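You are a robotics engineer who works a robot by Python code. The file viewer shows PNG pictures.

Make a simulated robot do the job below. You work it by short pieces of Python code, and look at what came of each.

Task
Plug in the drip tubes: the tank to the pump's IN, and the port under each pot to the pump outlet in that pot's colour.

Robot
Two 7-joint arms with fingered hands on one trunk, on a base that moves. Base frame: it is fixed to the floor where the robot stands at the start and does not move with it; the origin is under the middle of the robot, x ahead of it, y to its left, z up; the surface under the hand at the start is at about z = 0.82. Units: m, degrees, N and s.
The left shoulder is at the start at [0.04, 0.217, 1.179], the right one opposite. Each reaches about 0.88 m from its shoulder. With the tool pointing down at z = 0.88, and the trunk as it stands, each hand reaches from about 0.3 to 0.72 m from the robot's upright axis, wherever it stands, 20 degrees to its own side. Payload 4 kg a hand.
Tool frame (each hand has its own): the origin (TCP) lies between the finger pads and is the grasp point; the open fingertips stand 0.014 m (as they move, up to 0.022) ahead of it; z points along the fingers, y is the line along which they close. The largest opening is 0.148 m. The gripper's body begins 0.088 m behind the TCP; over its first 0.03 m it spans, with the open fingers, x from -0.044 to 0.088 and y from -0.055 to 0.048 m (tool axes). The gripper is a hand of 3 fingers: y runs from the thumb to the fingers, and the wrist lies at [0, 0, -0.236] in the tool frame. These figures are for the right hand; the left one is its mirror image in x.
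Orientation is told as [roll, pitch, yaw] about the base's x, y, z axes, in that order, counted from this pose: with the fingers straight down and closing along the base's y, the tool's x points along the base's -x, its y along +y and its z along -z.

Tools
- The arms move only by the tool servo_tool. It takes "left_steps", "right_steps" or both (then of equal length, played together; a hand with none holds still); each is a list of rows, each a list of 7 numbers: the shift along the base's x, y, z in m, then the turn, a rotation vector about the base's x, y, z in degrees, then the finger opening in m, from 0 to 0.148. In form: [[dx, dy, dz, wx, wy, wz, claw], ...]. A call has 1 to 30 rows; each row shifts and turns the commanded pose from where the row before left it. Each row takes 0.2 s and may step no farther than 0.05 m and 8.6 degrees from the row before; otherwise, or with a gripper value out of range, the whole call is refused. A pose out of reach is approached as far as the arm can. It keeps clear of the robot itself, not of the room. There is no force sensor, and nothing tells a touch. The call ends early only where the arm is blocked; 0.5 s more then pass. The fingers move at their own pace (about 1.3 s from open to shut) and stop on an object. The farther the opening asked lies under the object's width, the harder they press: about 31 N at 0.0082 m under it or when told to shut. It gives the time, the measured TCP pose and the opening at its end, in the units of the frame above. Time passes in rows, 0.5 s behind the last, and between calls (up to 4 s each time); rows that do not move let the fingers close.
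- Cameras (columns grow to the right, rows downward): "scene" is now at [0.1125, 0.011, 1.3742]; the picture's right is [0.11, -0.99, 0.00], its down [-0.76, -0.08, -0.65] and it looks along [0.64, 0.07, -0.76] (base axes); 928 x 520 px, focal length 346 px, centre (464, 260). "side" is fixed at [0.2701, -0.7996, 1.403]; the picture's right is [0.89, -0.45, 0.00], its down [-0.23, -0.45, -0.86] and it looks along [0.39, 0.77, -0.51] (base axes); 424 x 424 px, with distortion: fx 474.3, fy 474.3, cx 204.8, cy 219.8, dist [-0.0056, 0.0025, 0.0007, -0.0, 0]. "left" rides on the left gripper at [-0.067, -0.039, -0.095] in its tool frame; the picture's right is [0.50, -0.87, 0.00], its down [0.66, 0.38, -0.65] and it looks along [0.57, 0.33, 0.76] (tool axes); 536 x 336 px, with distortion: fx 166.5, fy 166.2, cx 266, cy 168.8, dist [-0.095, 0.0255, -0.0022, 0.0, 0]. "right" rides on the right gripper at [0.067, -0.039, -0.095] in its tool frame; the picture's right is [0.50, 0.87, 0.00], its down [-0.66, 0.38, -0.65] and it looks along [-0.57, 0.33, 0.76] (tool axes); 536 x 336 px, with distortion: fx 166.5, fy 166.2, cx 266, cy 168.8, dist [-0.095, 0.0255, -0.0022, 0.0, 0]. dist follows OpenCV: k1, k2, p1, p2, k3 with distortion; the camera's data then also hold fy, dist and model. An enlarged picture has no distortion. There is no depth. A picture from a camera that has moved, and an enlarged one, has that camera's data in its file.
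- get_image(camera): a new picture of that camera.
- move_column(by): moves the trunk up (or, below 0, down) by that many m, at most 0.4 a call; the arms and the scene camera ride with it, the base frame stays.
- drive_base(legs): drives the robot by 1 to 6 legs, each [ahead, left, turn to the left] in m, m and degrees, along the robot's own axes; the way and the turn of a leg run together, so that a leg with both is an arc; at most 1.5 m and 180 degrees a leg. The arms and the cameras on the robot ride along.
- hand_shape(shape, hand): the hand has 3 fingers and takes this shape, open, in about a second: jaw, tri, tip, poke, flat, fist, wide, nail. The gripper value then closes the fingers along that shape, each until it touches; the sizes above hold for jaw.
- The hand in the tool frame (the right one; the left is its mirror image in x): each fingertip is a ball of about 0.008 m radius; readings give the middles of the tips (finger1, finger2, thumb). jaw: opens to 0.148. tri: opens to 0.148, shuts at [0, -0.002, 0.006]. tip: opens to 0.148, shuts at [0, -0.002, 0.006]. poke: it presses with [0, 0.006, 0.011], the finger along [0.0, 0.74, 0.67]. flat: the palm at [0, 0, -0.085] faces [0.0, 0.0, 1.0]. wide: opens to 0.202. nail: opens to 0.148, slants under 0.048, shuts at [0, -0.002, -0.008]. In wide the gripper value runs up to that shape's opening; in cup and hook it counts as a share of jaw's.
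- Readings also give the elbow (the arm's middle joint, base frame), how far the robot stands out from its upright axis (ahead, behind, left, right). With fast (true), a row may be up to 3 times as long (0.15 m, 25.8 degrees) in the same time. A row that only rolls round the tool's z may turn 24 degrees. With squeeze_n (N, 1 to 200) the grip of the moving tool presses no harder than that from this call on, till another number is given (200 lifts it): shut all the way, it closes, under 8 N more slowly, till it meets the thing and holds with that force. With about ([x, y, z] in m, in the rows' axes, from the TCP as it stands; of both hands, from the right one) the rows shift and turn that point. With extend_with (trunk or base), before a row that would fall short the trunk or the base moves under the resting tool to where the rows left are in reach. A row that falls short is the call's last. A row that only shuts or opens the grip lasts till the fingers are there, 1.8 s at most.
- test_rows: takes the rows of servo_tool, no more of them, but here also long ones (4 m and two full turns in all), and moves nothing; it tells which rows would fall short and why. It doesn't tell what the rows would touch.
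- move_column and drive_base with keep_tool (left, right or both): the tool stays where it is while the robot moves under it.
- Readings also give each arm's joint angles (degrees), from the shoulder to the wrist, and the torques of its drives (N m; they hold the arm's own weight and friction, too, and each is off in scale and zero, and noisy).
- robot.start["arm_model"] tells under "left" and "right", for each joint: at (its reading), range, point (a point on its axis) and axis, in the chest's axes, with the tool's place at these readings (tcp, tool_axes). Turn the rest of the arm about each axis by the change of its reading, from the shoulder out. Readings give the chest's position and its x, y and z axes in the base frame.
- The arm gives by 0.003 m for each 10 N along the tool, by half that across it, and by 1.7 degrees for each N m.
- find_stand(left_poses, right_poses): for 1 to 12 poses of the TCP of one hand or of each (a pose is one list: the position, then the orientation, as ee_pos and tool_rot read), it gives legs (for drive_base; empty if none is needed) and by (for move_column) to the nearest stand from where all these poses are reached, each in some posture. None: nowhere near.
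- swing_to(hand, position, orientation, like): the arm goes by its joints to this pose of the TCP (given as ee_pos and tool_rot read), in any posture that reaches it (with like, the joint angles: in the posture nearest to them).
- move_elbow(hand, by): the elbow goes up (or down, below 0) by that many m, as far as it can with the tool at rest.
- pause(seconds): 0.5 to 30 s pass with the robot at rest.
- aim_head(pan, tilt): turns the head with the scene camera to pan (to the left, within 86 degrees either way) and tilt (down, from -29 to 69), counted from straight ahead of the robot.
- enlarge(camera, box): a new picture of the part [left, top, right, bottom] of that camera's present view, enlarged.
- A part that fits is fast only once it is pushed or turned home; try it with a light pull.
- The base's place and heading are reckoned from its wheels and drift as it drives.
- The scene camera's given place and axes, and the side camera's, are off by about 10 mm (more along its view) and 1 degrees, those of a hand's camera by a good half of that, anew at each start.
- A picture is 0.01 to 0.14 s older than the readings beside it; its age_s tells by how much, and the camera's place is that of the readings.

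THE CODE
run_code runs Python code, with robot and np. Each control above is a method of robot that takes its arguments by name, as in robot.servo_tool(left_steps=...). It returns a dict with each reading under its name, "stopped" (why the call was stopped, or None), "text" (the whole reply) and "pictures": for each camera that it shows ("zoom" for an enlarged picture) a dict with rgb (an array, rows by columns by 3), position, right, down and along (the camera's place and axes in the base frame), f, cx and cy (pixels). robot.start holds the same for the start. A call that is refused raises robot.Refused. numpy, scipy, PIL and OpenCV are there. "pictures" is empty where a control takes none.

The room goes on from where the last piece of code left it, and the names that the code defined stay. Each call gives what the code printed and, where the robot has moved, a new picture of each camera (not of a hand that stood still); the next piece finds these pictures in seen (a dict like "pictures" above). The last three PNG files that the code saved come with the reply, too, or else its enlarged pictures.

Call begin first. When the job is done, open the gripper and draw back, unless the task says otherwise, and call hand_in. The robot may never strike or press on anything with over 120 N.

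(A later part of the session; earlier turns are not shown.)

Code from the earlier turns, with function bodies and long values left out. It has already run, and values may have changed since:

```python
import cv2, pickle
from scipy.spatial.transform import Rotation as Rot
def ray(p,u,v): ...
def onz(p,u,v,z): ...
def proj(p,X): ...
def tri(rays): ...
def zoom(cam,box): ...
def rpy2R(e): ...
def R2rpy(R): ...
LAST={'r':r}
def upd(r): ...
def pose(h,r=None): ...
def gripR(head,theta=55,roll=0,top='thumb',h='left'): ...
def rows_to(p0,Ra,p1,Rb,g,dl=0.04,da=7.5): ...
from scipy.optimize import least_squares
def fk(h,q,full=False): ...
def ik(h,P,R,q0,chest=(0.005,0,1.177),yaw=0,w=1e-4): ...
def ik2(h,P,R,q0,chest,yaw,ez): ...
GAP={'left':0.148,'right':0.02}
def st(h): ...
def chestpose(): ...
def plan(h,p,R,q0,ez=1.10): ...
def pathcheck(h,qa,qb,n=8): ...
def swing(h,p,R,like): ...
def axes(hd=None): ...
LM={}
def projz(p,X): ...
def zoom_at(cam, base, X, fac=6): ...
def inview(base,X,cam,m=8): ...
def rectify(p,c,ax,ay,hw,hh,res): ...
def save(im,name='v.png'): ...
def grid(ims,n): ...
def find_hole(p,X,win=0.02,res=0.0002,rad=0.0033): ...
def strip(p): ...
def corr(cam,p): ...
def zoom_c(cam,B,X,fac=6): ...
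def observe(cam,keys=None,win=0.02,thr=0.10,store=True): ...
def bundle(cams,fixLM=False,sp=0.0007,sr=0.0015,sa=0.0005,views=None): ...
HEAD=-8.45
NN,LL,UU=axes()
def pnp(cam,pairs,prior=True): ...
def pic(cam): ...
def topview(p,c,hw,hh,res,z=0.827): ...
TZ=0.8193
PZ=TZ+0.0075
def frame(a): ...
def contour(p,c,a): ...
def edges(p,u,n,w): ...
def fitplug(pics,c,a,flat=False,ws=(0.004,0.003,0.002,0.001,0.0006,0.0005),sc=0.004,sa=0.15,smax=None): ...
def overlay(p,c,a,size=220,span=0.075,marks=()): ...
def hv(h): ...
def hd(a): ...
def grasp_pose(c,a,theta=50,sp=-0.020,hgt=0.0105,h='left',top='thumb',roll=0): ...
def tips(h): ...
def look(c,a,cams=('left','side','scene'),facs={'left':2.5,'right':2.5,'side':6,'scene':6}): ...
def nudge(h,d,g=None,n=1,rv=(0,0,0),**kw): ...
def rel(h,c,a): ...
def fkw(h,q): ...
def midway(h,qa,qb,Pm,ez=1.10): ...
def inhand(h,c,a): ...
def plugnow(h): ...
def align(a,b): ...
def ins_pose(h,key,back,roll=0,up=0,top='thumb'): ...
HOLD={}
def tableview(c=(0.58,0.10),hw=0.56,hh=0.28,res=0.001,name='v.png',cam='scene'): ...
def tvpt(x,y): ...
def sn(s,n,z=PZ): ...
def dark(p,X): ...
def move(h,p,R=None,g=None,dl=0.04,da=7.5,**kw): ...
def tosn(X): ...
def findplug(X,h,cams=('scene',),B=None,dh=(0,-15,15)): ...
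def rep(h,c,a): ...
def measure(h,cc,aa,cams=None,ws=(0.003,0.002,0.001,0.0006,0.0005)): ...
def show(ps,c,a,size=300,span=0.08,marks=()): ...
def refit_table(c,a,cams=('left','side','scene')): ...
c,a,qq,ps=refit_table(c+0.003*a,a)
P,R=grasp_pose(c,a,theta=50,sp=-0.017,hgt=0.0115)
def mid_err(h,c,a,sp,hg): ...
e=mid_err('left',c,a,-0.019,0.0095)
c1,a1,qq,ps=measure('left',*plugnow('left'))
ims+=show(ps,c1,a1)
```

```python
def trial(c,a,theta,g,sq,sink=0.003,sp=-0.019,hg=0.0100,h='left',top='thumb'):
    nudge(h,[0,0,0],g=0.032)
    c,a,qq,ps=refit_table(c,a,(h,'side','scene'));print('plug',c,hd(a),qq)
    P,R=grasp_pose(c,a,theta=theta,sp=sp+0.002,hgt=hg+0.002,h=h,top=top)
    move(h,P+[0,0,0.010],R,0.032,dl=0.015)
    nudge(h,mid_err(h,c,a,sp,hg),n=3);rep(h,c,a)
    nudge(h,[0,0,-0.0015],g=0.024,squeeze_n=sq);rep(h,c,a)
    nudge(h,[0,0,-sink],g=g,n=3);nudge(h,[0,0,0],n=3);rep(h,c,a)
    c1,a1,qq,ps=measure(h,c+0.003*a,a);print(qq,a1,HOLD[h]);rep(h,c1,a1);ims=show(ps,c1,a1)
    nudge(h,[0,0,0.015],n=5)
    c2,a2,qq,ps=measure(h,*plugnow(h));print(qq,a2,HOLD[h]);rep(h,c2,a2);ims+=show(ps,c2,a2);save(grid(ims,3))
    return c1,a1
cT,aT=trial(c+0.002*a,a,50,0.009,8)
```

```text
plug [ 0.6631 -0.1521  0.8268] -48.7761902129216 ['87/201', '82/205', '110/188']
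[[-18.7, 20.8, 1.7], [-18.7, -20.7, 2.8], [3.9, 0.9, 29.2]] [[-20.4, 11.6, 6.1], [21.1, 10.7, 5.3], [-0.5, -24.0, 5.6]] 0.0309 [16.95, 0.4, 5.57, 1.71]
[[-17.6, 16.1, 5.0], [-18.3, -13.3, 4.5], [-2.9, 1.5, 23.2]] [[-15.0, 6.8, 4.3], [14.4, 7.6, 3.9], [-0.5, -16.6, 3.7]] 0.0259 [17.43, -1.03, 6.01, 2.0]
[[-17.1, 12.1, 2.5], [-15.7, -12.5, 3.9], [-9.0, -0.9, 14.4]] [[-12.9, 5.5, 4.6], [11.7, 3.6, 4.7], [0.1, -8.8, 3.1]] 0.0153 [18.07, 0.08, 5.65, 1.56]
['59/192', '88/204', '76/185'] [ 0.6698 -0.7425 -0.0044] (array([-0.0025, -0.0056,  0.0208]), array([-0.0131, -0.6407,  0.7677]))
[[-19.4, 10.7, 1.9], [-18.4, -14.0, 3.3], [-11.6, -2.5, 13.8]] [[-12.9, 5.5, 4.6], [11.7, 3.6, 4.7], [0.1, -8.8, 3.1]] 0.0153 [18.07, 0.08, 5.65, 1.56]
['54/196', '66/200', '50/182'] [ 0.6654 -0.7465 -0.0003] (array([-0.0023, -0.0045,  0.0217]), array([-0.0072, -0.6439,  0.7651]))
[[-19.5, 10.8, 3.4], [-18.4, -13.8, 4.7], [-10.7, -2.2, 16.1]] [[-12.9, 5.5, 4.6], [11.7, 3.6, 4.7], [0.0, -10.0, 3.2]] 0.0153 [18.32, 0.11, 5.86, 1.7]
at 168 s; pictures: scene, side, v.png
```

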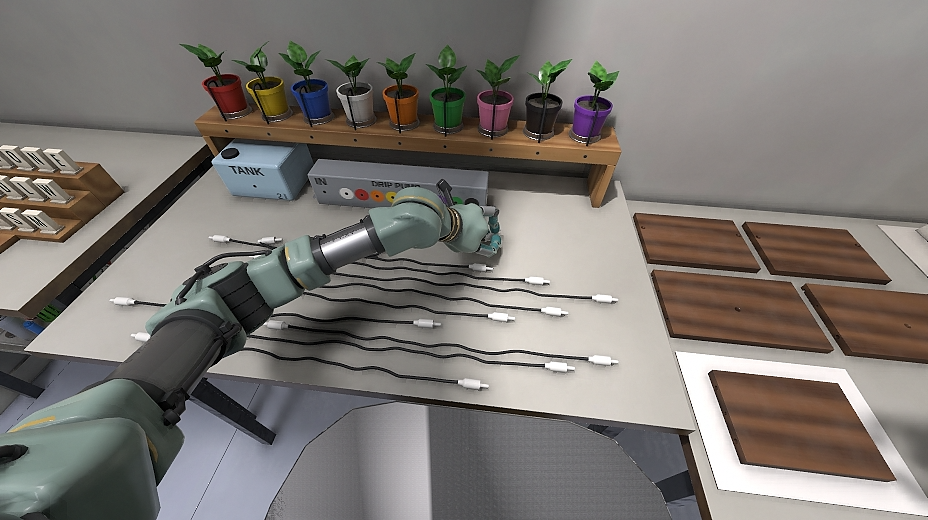

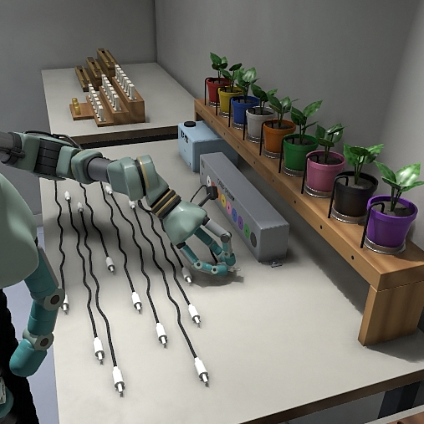

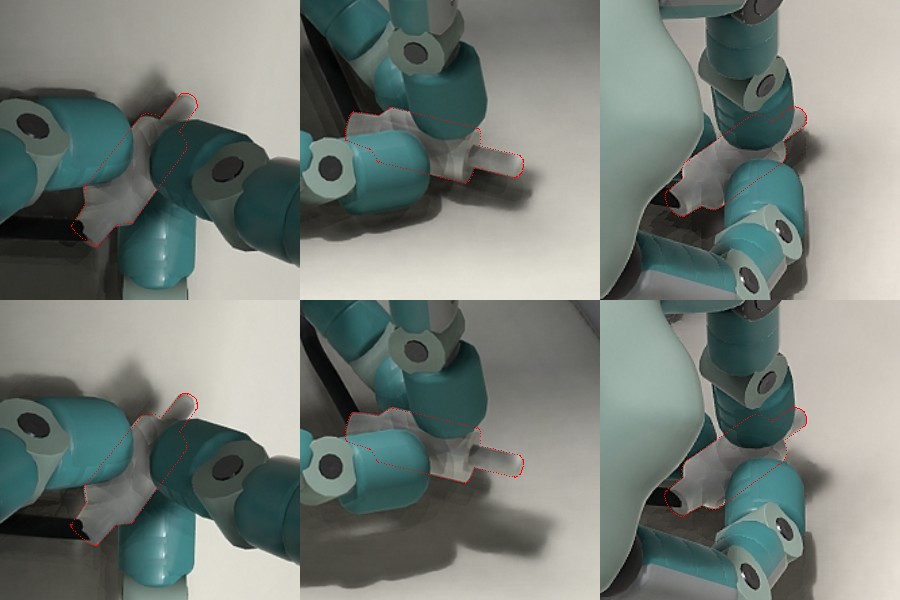

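```python
nudge('left',[0,0,0.04],n=4)
upd(robot.pause(seconds=8))
c2,a2,qq,ps=measure('left',*plugnow('left'));print(qq,a2,HOLD['left']);rep('left',c2,a2);ims=show(ps,c2,a2)
if LAST['r']['left_finger_gap']>0.0125:
    Pi,Ri=ins_pose('left','PIN',0.06,up=0.01)
    move('left',Pi-0.02*NN+[0,0,0.02],Ri,dl=0.02,da=4);move('left',Pi,Ri,dl=0.015);st('left')
    c2,a2,qq,ps=measure('left',*plugnow('left'));print(qq,a2,HOLD['left']);rep('left',c2,a2);ims+=show(ps,c2,a2)
save(grid(ims,3))
```

```text
['30/194', '92/201', '18/186'] [ 0.652  -0.7582 -0.0035] (array([-0.0002, -0.005 ,  0.021 ]), array([ 0.0106, -0.6414,  0.7671]))
[[-19.6, 12.7, 1.6], [-19.1, -13.5, 2.7], [-11.7, 0.2, 15.2]] [[-13.1, 6.3, 5.0], [13.1, 5.3, 4.5], [-0.5, -9.1, 2.3]] 0.0154 [17.82, -0.37, 5.95, 1.31]
left [0.7099, 0.2444, 0.8799] [-50.6, -0.1, 81.9] gap 0.0148 q [47.8, 59.9, -53.0, 100.7, 53.7, -61.0, -118.8] elb [0.301, 0.4333, 1.0281] chest [0.0303, -0.0519, 1.151]
['64/196', '18/206', '31/185'] [ 0.9948 -0.0844  0.0565] (array([-0.0025, -0.0059,  0.0215]), array([-0.0567, -0.6763,  0.7344]))
[[-19.4, 11.5, 3.3], [-19.0, -13.3, 4.3], [-12.1, -1.3, 15.3]] [[-12.9, 5.2, 4.5], [11.8, 3.3, 5.2], [-0.5, -9.1, 2.3]] 0.0148 [12.95, 7.11, 6.33, 0.36]
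at 183 s; pictures: scene, left, side, v.png
```

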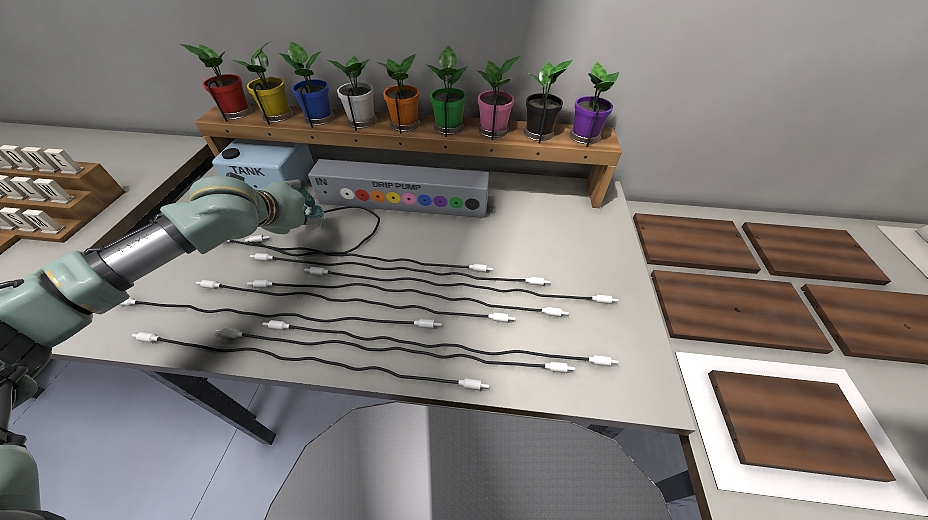

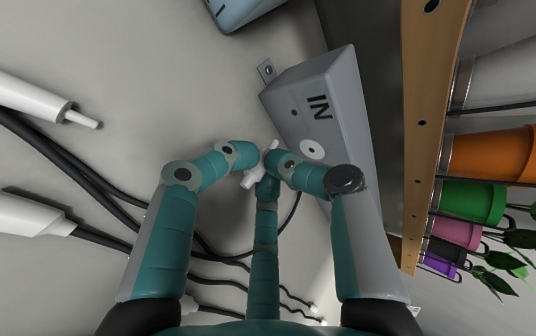

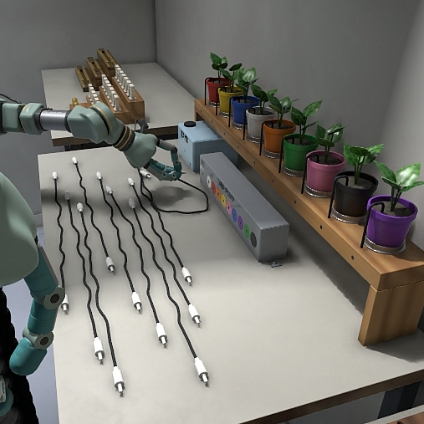

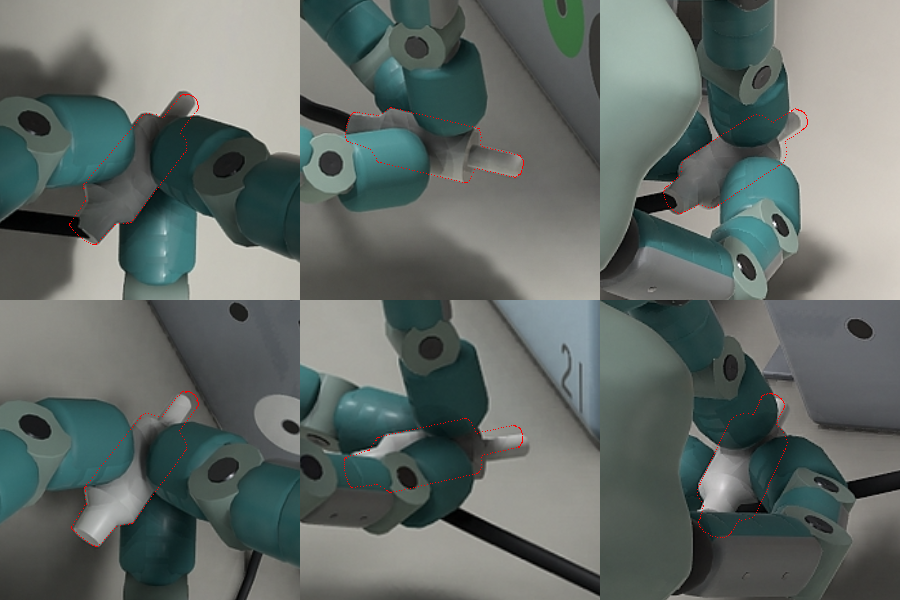

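```python
USED=set()
def apply(p,x,o):
    q={k:v for k,v in p.items() if not k.startswith('_')};Rm=Rot.from_rotvec(x[3:]).as_matrix()
    q['position']=o+Rm@(np.array(p['position'])-o)+x[:3]
    for k in('right','down','along'): q[k]=Rm@np.array(p[k])
    return q
def fixview(cam,X,nmax=7,verbose=False):
    B=robot.get_image(camera=cam)['pictures'][cam];Bc=corr(cam,B)
    keys=[k for k in sorted(LM,key=lambda k:np.linalg.norm(LM[k]-X)) if k not in USED and inview(Bc,LM[k],cam,14)]
    if cam=='side': return B,np.zeros(6),Bc['position'],[]
    obs=[];cache=[];win=0.004
    for k in keys[:nmax+6]:
        z=None
        for zc in cache:
            uv=proj(zc,[LM[k]+a*LL*(win+.006)+b*UU*(win+.006) for a in(-1,1) for b in(-1,1)])
            if (uv>2).all() and (uv<np.array(zc['rgb'].shape[1::-1])-2).all(): z=zc;break
        if z is None: z=zoom_c(cam,B,LM[k],6 if cam=='scene' or np.linalg.norm(LM[k]-Bc['position'])>0.2 else 3.5);cache.append(z)
        Y,s,im=find_hole(z,LM[k],win)
        if s>0.27: obs.append((k,Y))
        if len(obs)>=nmax: break
    o=Bc['position'];x=np.zeros(6)
    if obs:
        def f(x):
            Rm=Rot.from_rotvec(x[3:]).as_matrix();r=[]
            for k,Y in obs:
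                d=Rm@(Y-o);d/=np.linalg.norm(d);r.append(np.cross(LM[k]-o-x[:3],d)/0.00012)
            return np.r_[np.concatenate(r),x[:3]/0.0012,x[3:]/0.002]
        s=least_squares(f,x,loss='soft_l1',x_scale=[1e-3]*3+[2e-3]*3);x=s.x
        if verbose: print(cam,[k for k,_ in obs],np.round(x[:3]*1e3,2),np.round(np.degrees(x[3:]),2),'res',np.round(np.linalg.norm(s.fun[:-6].reshape(-1,3),axis=1)*0.12,2))
    return B,x,o,[k for k,_ in obs]
FIX={}
def look2(c,a,cams,verbose=False,X=None):
    out=[]
    for cam in cams:
        B,x,o,ks=fixview(cam,c if X is None else X,verbose=verbose);FIX[cam]=(x,o,ks)
        out.append(apply(zoom_c(cam,B,c-0.004*a,{'left':3,'right':3,'side':6,'scene':6}[cam]),x,o))
    return out
def truepose(h):
    p,R=pose(h);x,o,ks=FIX[h];Rm=Rot.from_rotvec(x[3:]).as_matrix();return o+Rm@(p-o)+x[:3],Rm@R
def measure2(h,key,cams=None,verbose=False,ws=(0.003,0.002,0.001,0.0006,0.0005),guess=None):
    cc,aa=guess or plugnow(h);ps=look2(cc,aa,cams or (h,'side','scene'),verbose,LM[key])
    p,R=truepose(h)
    if guess is None: cc,aa=p+R@HOLD[h][0],R@HOLD[h][1]
    c1,a1,qq=fitplug(ps,cc,aa,ws=ws);HOLD[h]=(R.T@(c1-p),R.T@a1)
    t=c1+0.0138*a1-LM[key]
    print('tip n,l,u mm',np.round([t@NN*1e3,t@LL*1e3,t[2]*1e3],2),'yaw,pitch',np.round([hd(a1)-HEAD,np.degrees(np.arcsin(a1[2]))],1),qq,'slip',np.round((c1-cc)@np.array([NN,LL,UU]).T*1e3,1),'gap',LAST['r'][h+'_finger_gap'])
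    return c1,a1,ps
c1,a1,ps=measure2('left','PIN',verbose=True)
save(grid(show(ps,c1,a1,380,0.065,[LM['PIN']]),3))
```

```text
left ['PIN', 'Pwhite', 'Swhite', 'Sorange', 'Sgreen'] [1.54 0.09 0.64] [ 0.06 -0.03 -0.1 ] res [0.02 0.01 0.02 0.06 0.07]
scene ['PIN', 'Pwhite', 'Pred', 'Sblue', 'Porange', 'Swhite', 'Pyellow'] [ 0.62  0.01 -0.1 ] [ 0.    0.02 -0.03] res [0.03 0.03 0.03 0.04 0.01 0.03 0.05]
tip n,l,u mm [-45.74   1.65   9.56] yaw,pitch [ 2.6 -1.3] ['94/186', '59/205', '41/182'] slip [ 0.1 -0.7 -2.3] gap 0.0148
at 183 s; pictures: v.png
```

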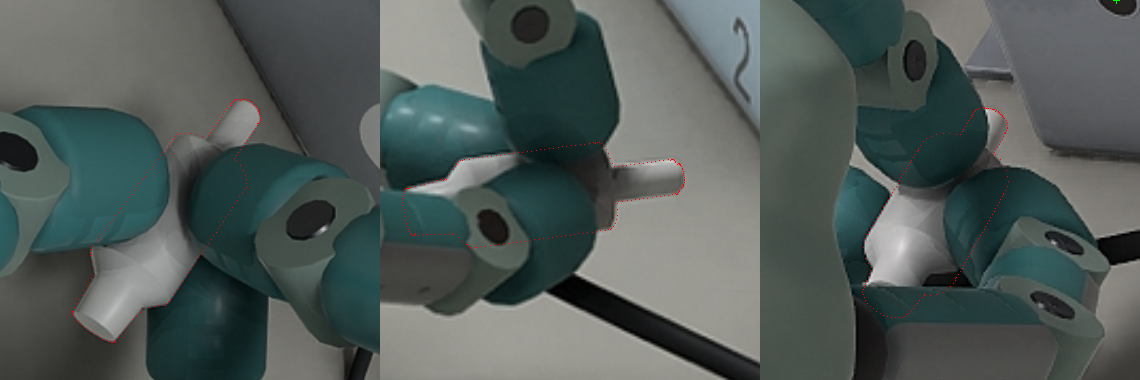

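```python
def aim(h,key,c1,a1,gapn,rot=True,dl=0.008):
    p,R=truepose(h);Q=align(a1,NN) if rot else np.eye(3)
    tip=c1+0.0138*a1;newtip=p+Q@(tip-p);d=LM[key]-gapn*NN-newtip
    rv=Rot.from_matrix(Q).as_rotvec(degrees=True)
    n=int(max(1,np.ceil(np.linalg.norm(d)/dl),np.ceil(np.linalg.norm(rv)/3)))
    return nudge(h,d,n=n,rv=rv)
aim('left','PIN',c1,a1,0.004)
c1,a1,ps=measure2('left','PIN',verbose=True)
save(grid(show(ps,c1,a1,380,0.065,[LM['PIN']]),3))
```

```text
left ['PIN', 'Porange', 'Swhite', 'Sorange', 'Sgreen'] [0.76 0.28 0.44] [ 0.06 -0.01 -0.04] res [0.02 0.01 0.04 0.06 0.06]
scene ['PIN', 'Pwhite', 'Pred', 'Sblue', 'Porange', 'Swhite', 'Pyellow'] [ 0.48 -0.15  0.14] [ 0.01  0.03 -0.02] res [0.09 0.02 0.03 0.05 0.02 0.05 0.06]
tip n,l,u mm [-3.99 -0.19 -0.19] yaw,pitch [ 0.4 -0.3] ['123/190', '67/208', '65/182'] slip [ 0.5 -0.2  0.8] gap 0.0148
at 185 s; pictures: scene, left, side, v.png
```

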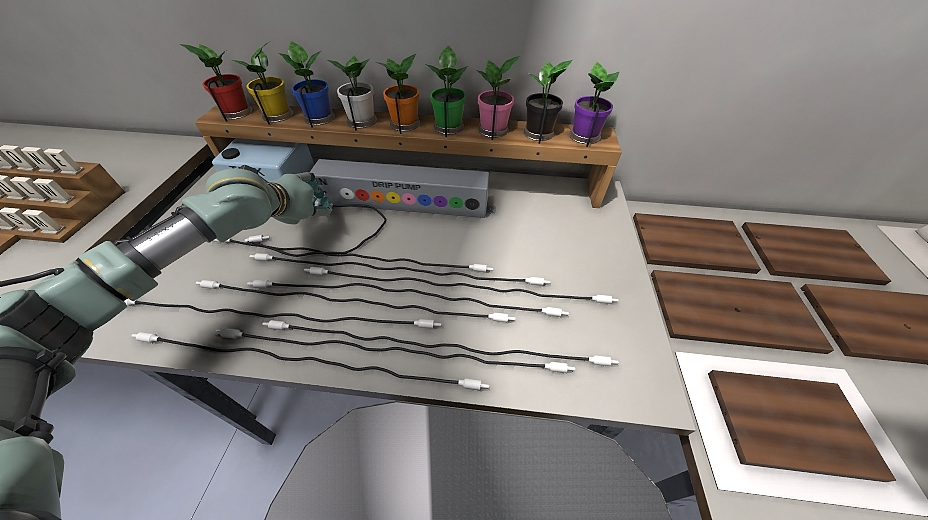

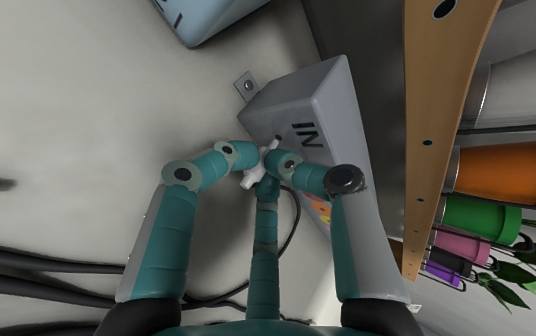

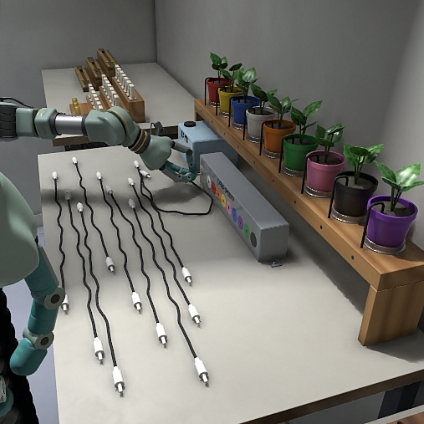

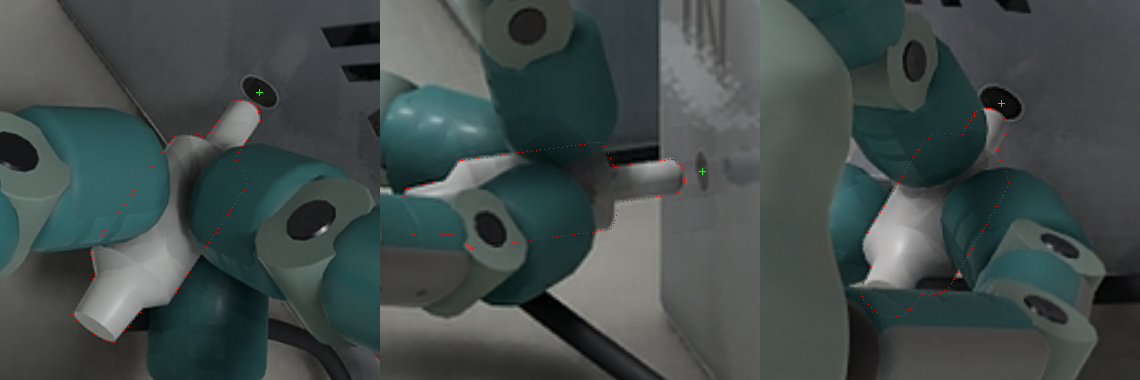

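```python
_contour=contour;CLIP={'n':None}
def contour(p,c,a):
    pts,u,n=_contour(p,c,a)
    if CLIP['n'] is not None:
        ok=(c@NN+pts[:,0]*(a@NN))<CLIP['n']+(0.0 if True else 0)+np.where(pts[:,0]<=0.0001,0.01,-0.0005);return pts[ok],u[ok],n[ok]
    return pts,u,n
CLIP['n']=LM['PIN']@NN;USED.add('PIN')
nudge('left',NN*0.010+LL*0.0002+UU*0.0002,n=6)
c1,a1,ps=measure2('left','PIN');ims=show(ps,c1,a1,330,0.065,[LM['PIN']]);rep('left',c1,a1)
t=(c1+0.0138*a1-LM['PIN'])@NN
if t>0.004:
    nudge('left',NN*0.008,n=6)
    c1,a1,ps=measure2('left','PIN');ims+=show(ps,c1,a1,330,0.065,[LM['PIN']]);rep('left',c1,a1)
save(grid(ims,3))
```

```text
tip n,l,u mm [4.78 0.16 0.18] yaw,pitch [-0.2  1.1] ['77/146', '40/158', '29/135'] slip [-1.3 -1.3 -1.1] gap 0.0149
[[-20.6, 12.6, 4.2], [-18.8, -12.0, 4.6], [-12.9, 0.2, 16.0]] [[-12.7, 5.0, 3.6], [11.8, 3.3, 5.2], [-0.5, -9.1, 2.3]] 0.0149 [16.39, 5.88, 6.59, 0.4]
tip n,l,u mm [ 9.26 -0.26 -0.2 ] yaw,pitch [-1.2  1. ] ['75/134', '26/144', '25/127'] slip [-2.8  0.1  0.1] gap 0.0152
[[-18.3, 12.1, 5.0], [-16.9, -13.2, 6.0], [-12.5, -1.4, 15.4]] [[-12.7, 5.0, 3.6], [12.6, 3.2, 4.3], [0.7, -6.8, 1.6]] 0.0152 [17.37, 4.79, 6.6, -0.01]
at 188 s; pictures: scene, left, side, v.png
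```

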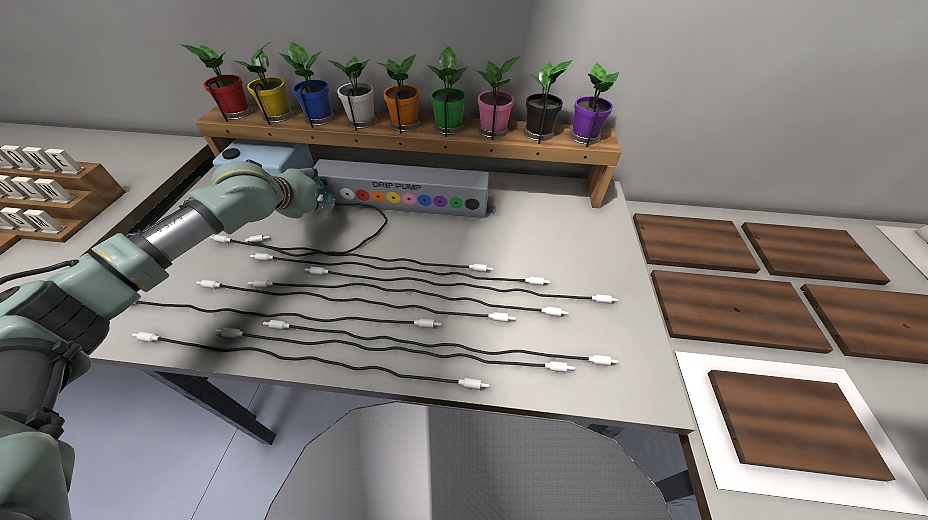

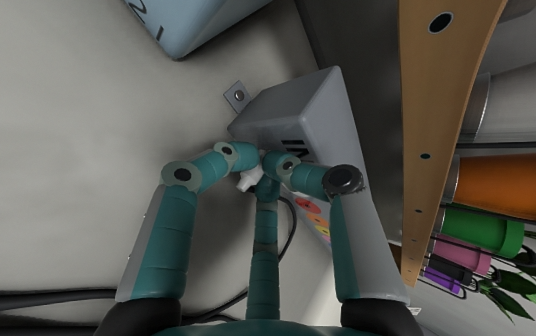

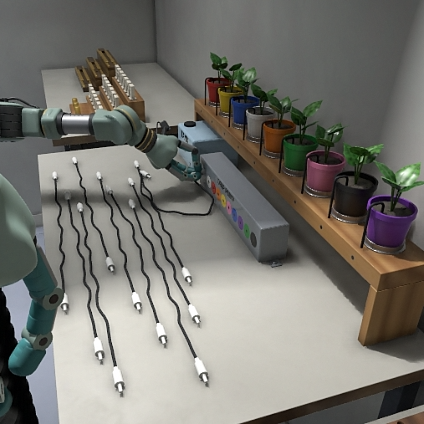

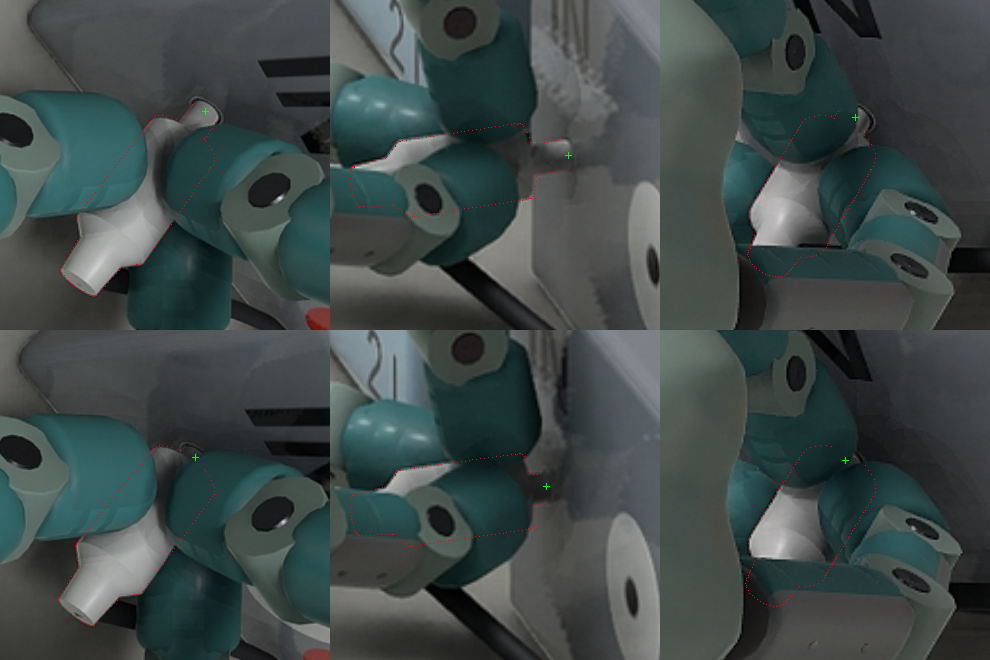

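```python
nudge('left',NN*0.004,n=4)
c1,a1,ps=measure2('left','PIN',guess=(c1+0.002*NN,a1));ims=show(ps,c1,a1,330,0.075,[LM['PIN']]);rep('left',c1,a1)
save(grid(ims,3))
```

```text
tip n,l,u mm [ 9.77  0.04 -0.73] yaw,pitch [-0.7  0.8] ['74/132', '25/145', '27/128'] slip [-1.5  0.2 -0.5] gap 0.014
[[-15.3, 12.2, 4.8], [-14.0, -11.6, 6.0], [-9.6, -1.3, 15.2]] [[-12.7, 5.0, 3.6], [11.0, 3.0, 4.2], [0.7, -6.8, 1.6]] 0.014 [16.77, 4.16, 6.11, -0.44]
at 189 s; pictures: scene, left, side, v.png
```

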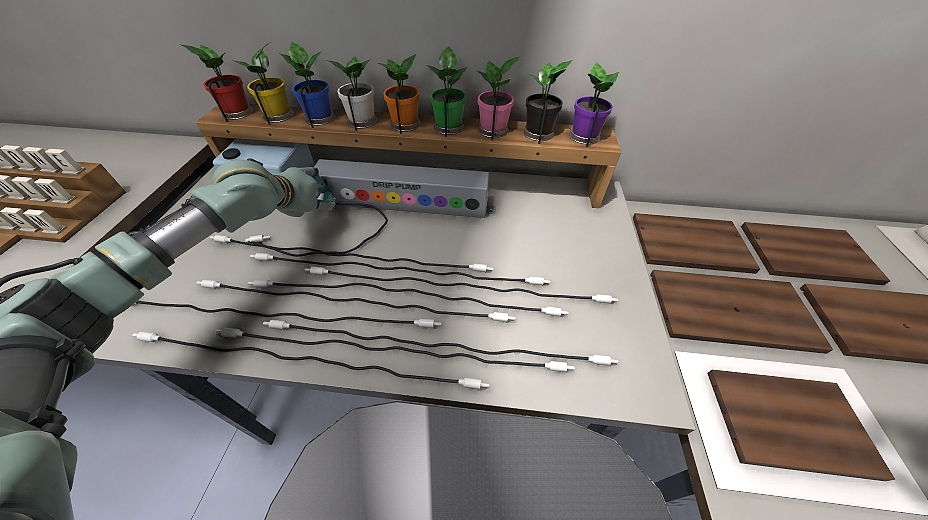

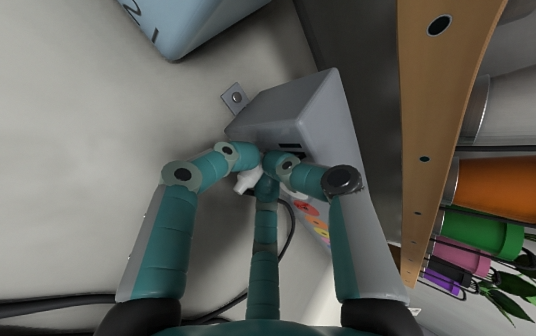

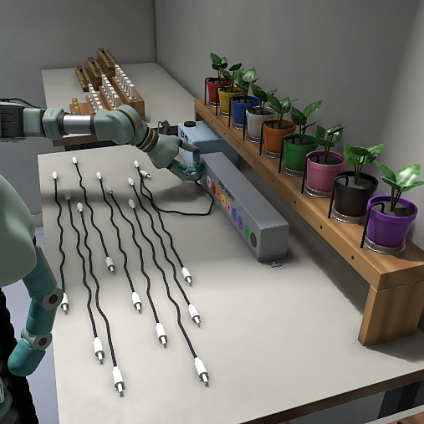

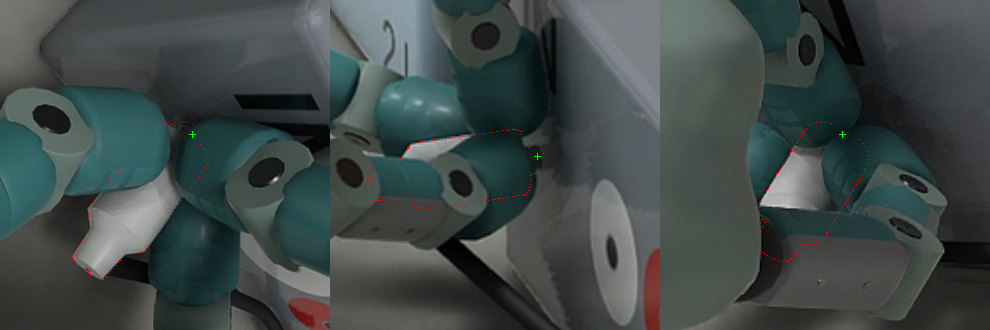

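```python
nudge('left',-NN*0.002,n=2)
nudge('left',[0,0,0],g=0.028)
c1,a1,ps=measure2('left','PIN',guess=(c1,a1));ims=show(ps,c1,a1,300,0.075,[LM['PIN']]);rep('left',c1,a1)
def tmove(h,P,R,g=None,dl=0.006,da=3,**kw):
    p,Ra=truepose(h);rows=rows_to(p,Ra,P,R,GAP[h] if g is None else g,dl,da)
    if g is not None: GAP[h]=g
    r=upd(robot.servo_tool(**{h+'_steps':rows},**kw))
    if r['stopped']: print('STOPPED',r['stopped'])
R=gripR(HEAD,60,0);P=c1-0.035*NN-0.001*UU-R@np.array([0,0.0055,0.005])
tmove('left',P,R);rep('left',c1,a1)
nudge('left',[0,0,0],g=0.0,squeeze_n=15)
c1,a1,ps=measure2('left','PIN',guess=(c1,a1));ims+=show(ps,c1,a1,300,0.075,[LM['PIN']]);rep('left',c1,a1)
save(grid(ims,3))
```

```text
tip n,l,u mm [9.76 0.1  0.13] yaw,pitch [-0.2  2.1] ['109/133', '57/144', '81/128'] slip [ 0.  -0.1  0.6] gap 0.0271
[[-20.5, 18.6, -4.9], [-20.9, -19.8, -4.1], [-5.7, -1.1, 18.6]] [[-19.3, 10.7, 6.6], [19.1, 9.7, 6.5], [0.0, -17.1, 2.9]] 0.0271 [21.56, 5.58, 9.63, 0.83]
[[-32.5, 19.5, -2.5], [-33.7, -19.1, -4.0], [-15.9, 0.0, 25.8]] [[-19.3, 10.7, 6.6], [19.3, 12.6, 6.4], [0.1, -22.1, 5.7]] 0.0276 [13.51, 8.79, 6.21, 1.48]
tip n,l,u mm [9.6  0.06 0.02] yaw,pitch [-1.9  0.5] ['48/128', '37/144', '44/127'] slip [-0.2  0.4  0.3] gap 0.0043
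[[-32.2, 10.9, 0.1], [-31.2, -13.9, -0.1], [-25.4, 0.1, 14.0]] [[-11.7, 6.7, 7.2], [13.1, 6.7, 7.5], [-0.7, -8.6, 5.7]] 0.0043 [14.19, 8.16, 6.33, 1.37]
at 195 s; pictures: scene, left, side, v.png
```

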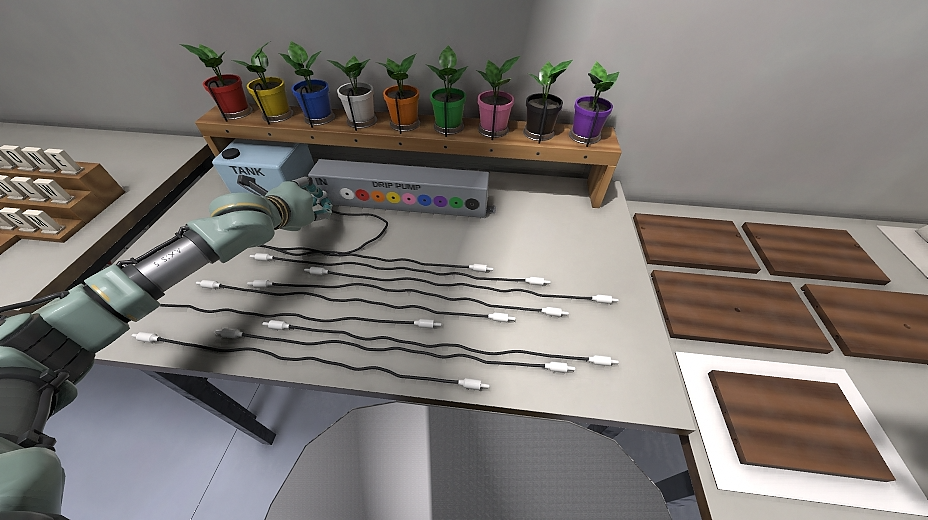

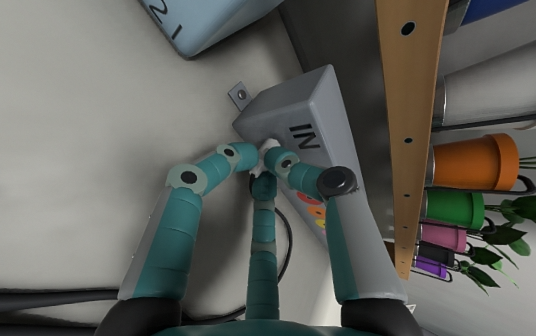

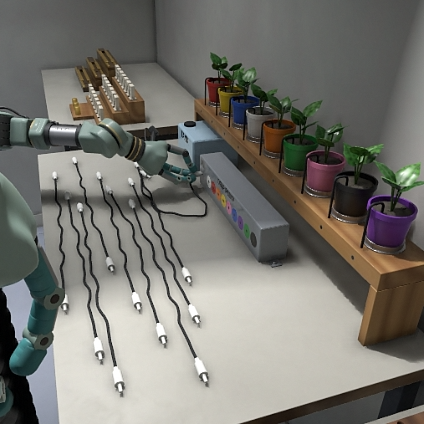

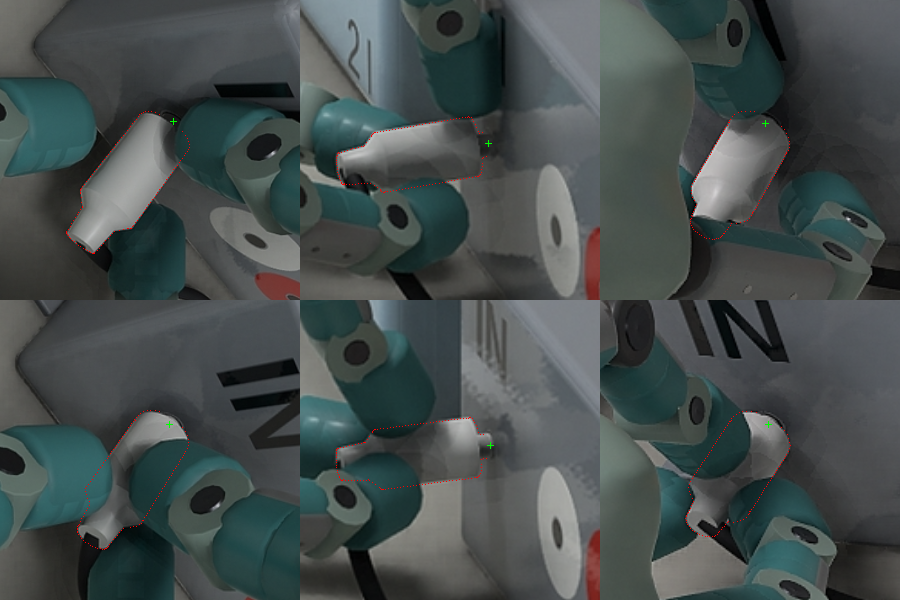

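```python
ims=[]
for i in range(3):
    nudge('left',NN*0.003,n=3)
    c1,a1,ps=measure2('left','PIN',guess=(c1+0.001*NN,a1));rep('left',c1,a1);ims+=show(ps,c1,a1,260,0.06,[LM['PIN']])
    if (c1-LM['PIN'])@NN>-0.0006: break
save(grid(ims,3))
```

```text
tip n,l,u mm [ 9.63  0.07 -0.09] yaw,pitch [-2.   0.4] ['37/128', '37/141', '43/127'] slip [-1.   0.  -0.1] gap 0.0039
[[-31.8, 11.2, 0.2], [-30.8, -13.6, -0.1], [-25.1, -0.1, 13.2]] [[-11.7, 6.7, 7.2], [13.1, 6.7, 7.5], [-0.2, -7.8, 6.0]] 0.0039 [16.45, 6.43, 6.7, 0.39]
tip n,l,u mm [ 9.86 -0.06  0.13] yaw,pitch [-2.4  1.4] ['40/127', '33/145', '42/128'] slip [-0.8 -0.  -0. ] gap 0.0042
[[-31.0, 10.7, 0.7], [-29.7, -14.0, 0.4], [-24.3, -1.2, 14.1]] [[-11.7, 6.7, 7.2], [13.1, 6.7, 7.5], [0.4, -8.0, 5.4]] 0.0042 [17.26, 5.45, 7.17, 0.14]
tip n,l,u mm [14.14 -0.09  0.19] yaw,pitch [-1.6  2.5] ['44/128', '38/139', '39/128'] slip [ 3.3 -0.2 -0.2] gap 0.004
[[-32.1, 11.0, -0.3], [-29.6, -12.7, 0.6], [-25.7, 0.9, 12.9]] [[-10.6, 8.4, 6.4], [13.1, 6.7, 7.5], [-0.4, -6.0, 4.5]] 0.004 [16.0, 6.23, 7.28, 0.8]
at 199 s; pictures: scene, left, side, v.png
```

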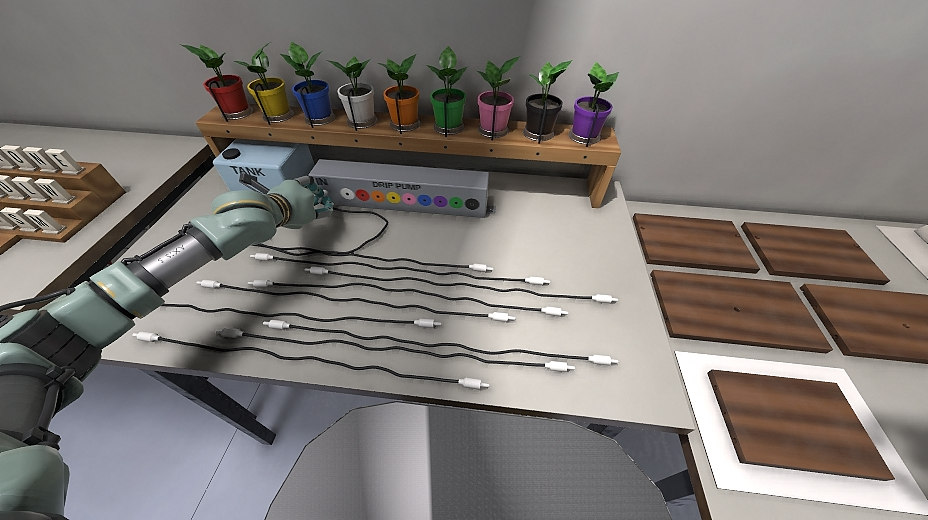

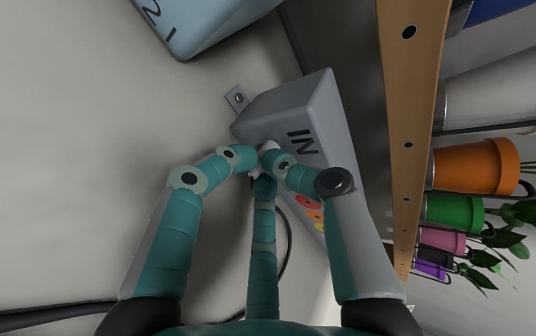

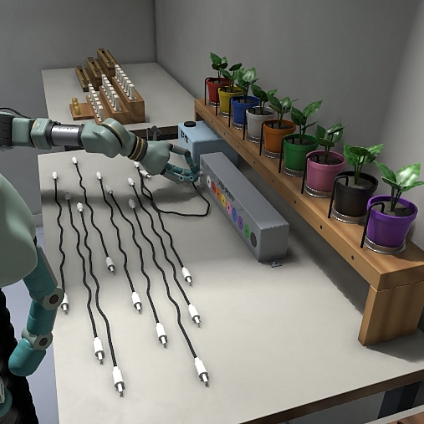

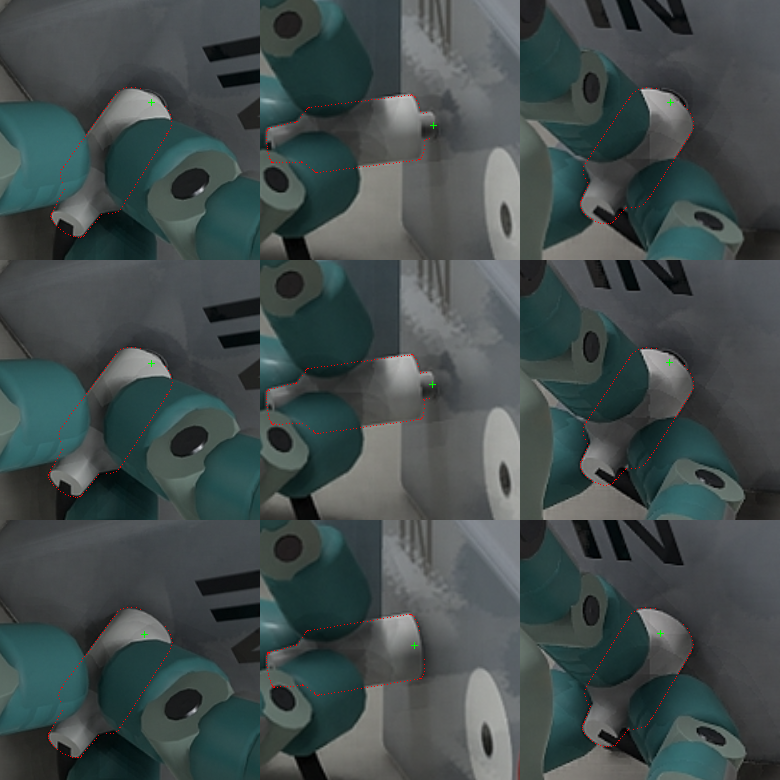

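```python
def release(h):
    nudge(h,-NN*0.003,n=2);nudge(h,[0,0,0],g=0.020);nudge(h,-NN*0.03+UU*0.012,n=4)
def verify(key,cams):
    CLIP['n']=LM[key]@NN;ps=look2(LM[key],NN,cams);best=None
    for d in (0,-0.004):
        c1,a1,qq=fitplug(ps,LM[key]+d*NN,NN,ws=(0.002,0.001,0.0006,0.0005));n=sum(int(x.split('/')[0]) for x in qq)
        if best is None or n>best[0]: best=(n,c1,a1,qq)
    n,c1,a1,qq=best;t=c1-LM[key]
    print('VERIFY',key,'shoulder n,l,u mm',np.round([t@NN*1e3,t@LL*1e3,t[2]*1e3],2),'yaw,pitch',np.round([hd(a1)-HEAD,np.degrees(np.arcsin(a1[2]))],1),qq)
    ims=show(ps,c1,a1,220,0.06);CLIP['n']=None;return t@NN,ims
release('left');d,ims=verify('PIN',('left','side','scene'))
move('left',sn(0.50,0.55,1.12),gripR(-8,50));st('left')
tv=tableview(c=(0.62,0.10),hw=0.50,hh=0.22,res=0.001)
save(np.vstack([tv,np.pad(np.hstack(ims),((0,0),(0,tv.shape[1]-660),(0,0)))]))
```

```text
VERIFY PIN shoulder n,l,u mm [ 0.27 -0.03 -0.21] yaw,pitch [-0.2  1.4] ['99/129', '59/141', '79/129']
left [0.618, 0.416, 1.1191] [-50.0, -0.2, 82.0] gap 0.0197 q [64.3, 87.0, -39.6, 101.7, 103.1, -77.8, -143.1] elb [0.1941, 0.51, 1.1564] chest [0.0296, -0.0518, 1.1497]
at 205 s; pictures: scene, left, side, v.png
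```

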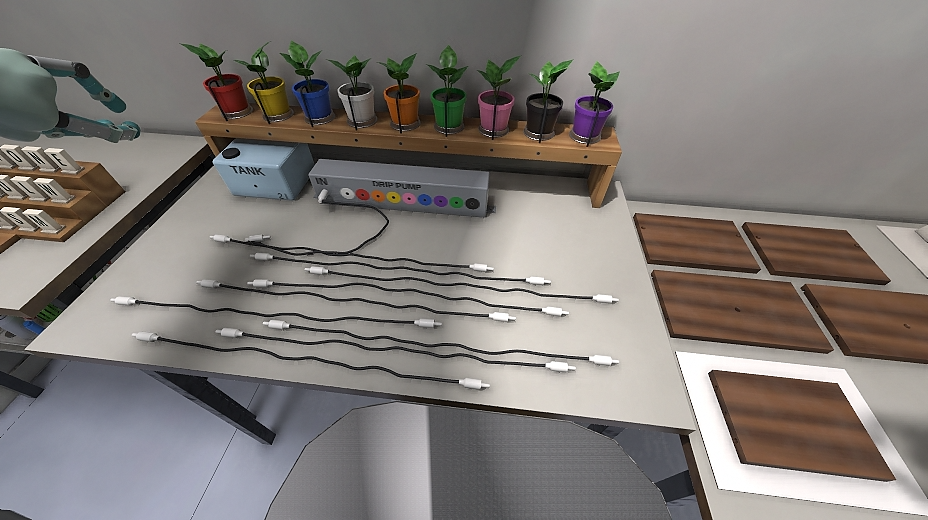

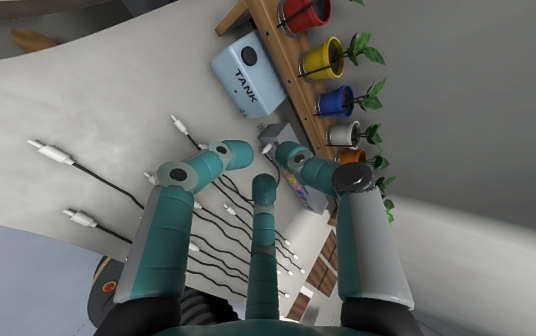

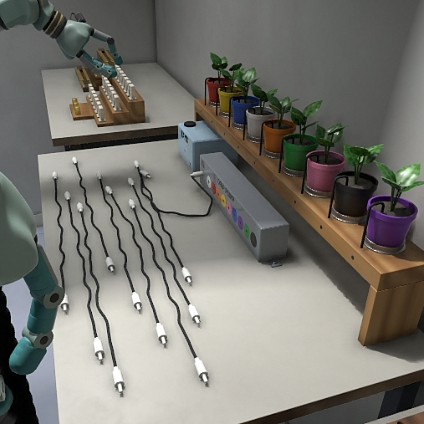

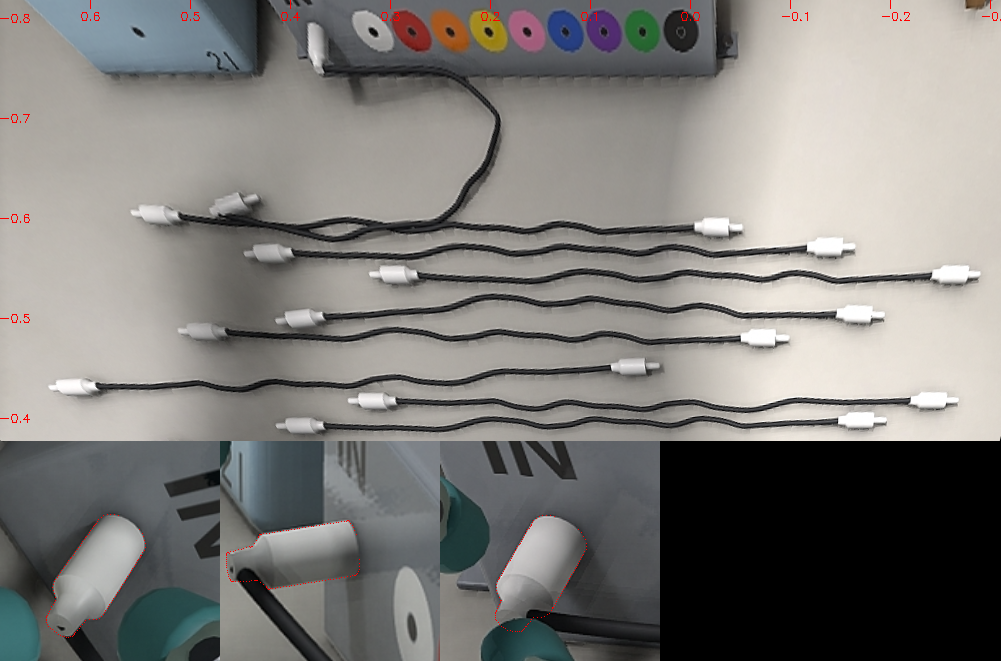

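```python
X=sn(0.46,0.61)
B=robot.get_image(camera='scene')['pictures']['scene'];Bs=robot.get_image(camera='side')['pictures']['side'];Bl=robot.get_image(camera='left')['pictures']['left']
zs=zoom_c('scene',B,X,6);zd=zoom_c('side',Bs,X,6);zl=zoom_c('left',Bl,X,4)
save(np.hstack([topview(zs,X,0.10,0.055,0.0003,PZ),cv2.resize(zd['rgb'],(367,367))]))
c,a,qq,ps=findplug(tvpt(237,203),-80);print(tosn(c),hd(a),qq)
```

```text
[0.4456 0.617  0.8268] -78.22804518886046 ['93/197']
at 205 s; pictures: v.png
```

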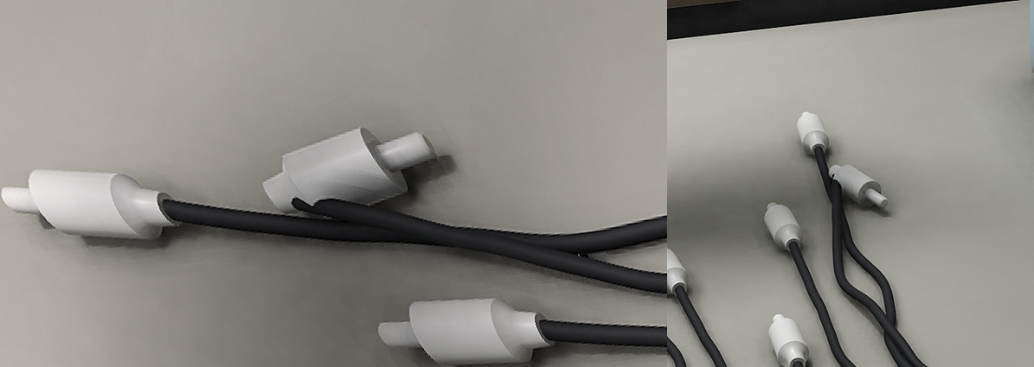

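```python
G=sn(0.427,0.5915,TZ+0.0075);Rv=rpy2R([0,0,70])
print(plan('left',G,Rv,LAST['r']['left_joint angles'],1.05))
move('left',G+[0,0,0.08],Rv,0.018)
move('left',G+[0,0,0.022],Rv,0.018,dl=0.02)
e=G+[0,0,0.0025]-tips('left').mean(0);nudge('left',e,n=4);print(tips('left')-G,LAST['r']['left_fingertips'])
nudge('left',[0,0,0],g=0.0,squeeze_n=4);print(tips('left')-G,LAST['r']['left_fingertips'])
nudge('left',[0,0,0.03],n=4);st('left')
ps=look(G+[0,0,0.015],hv(2));save(grid([overlay(p,G+[0,0,0.015],hv(2),340,0.16) for p in ps],3))
```

```text
(array([  63.0676,   48.1868,  -52.9509,   60.4391,  105.8652, -116.796 , -147.0981]), np.float64(2.5855401508076866e-11), np.float64(3.046791157460132e-09))
[[-0.003   0.0165  0.0037]
 [-0.0128 -0.0106  0.0038]
 [ 0.0164 -0.0072  0.0044]] [[-0.0142, 0.0087, 0.006], [0.0146, 0.0087, 0.0059], [0.0014, -0.0176, 0.0055]]
[[-0.0017  0.0102  0.0034]
 [-0.008  -0.0074  0.0027]
 [ 0.0097 -0.004   0.0038]] [[-0.0093, 0.0054, 0.0074], [0.0094, 0.0053, 0.0081], [0.0002, -0.0101, 0.0071]]
left [0.6465, 0.3351, 0.8647] [-0.4, 0.0, 70.1] gap 0.0 q [67.9, 51.3, -56.6, 65.6, 112.3, -121.1, -141.5] elb [0.3682, 0.3884, 1.0755] chest [0.0303, -0.0533, 1.1515]
at 213 s; pictures: scene, left, side, v.png
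```

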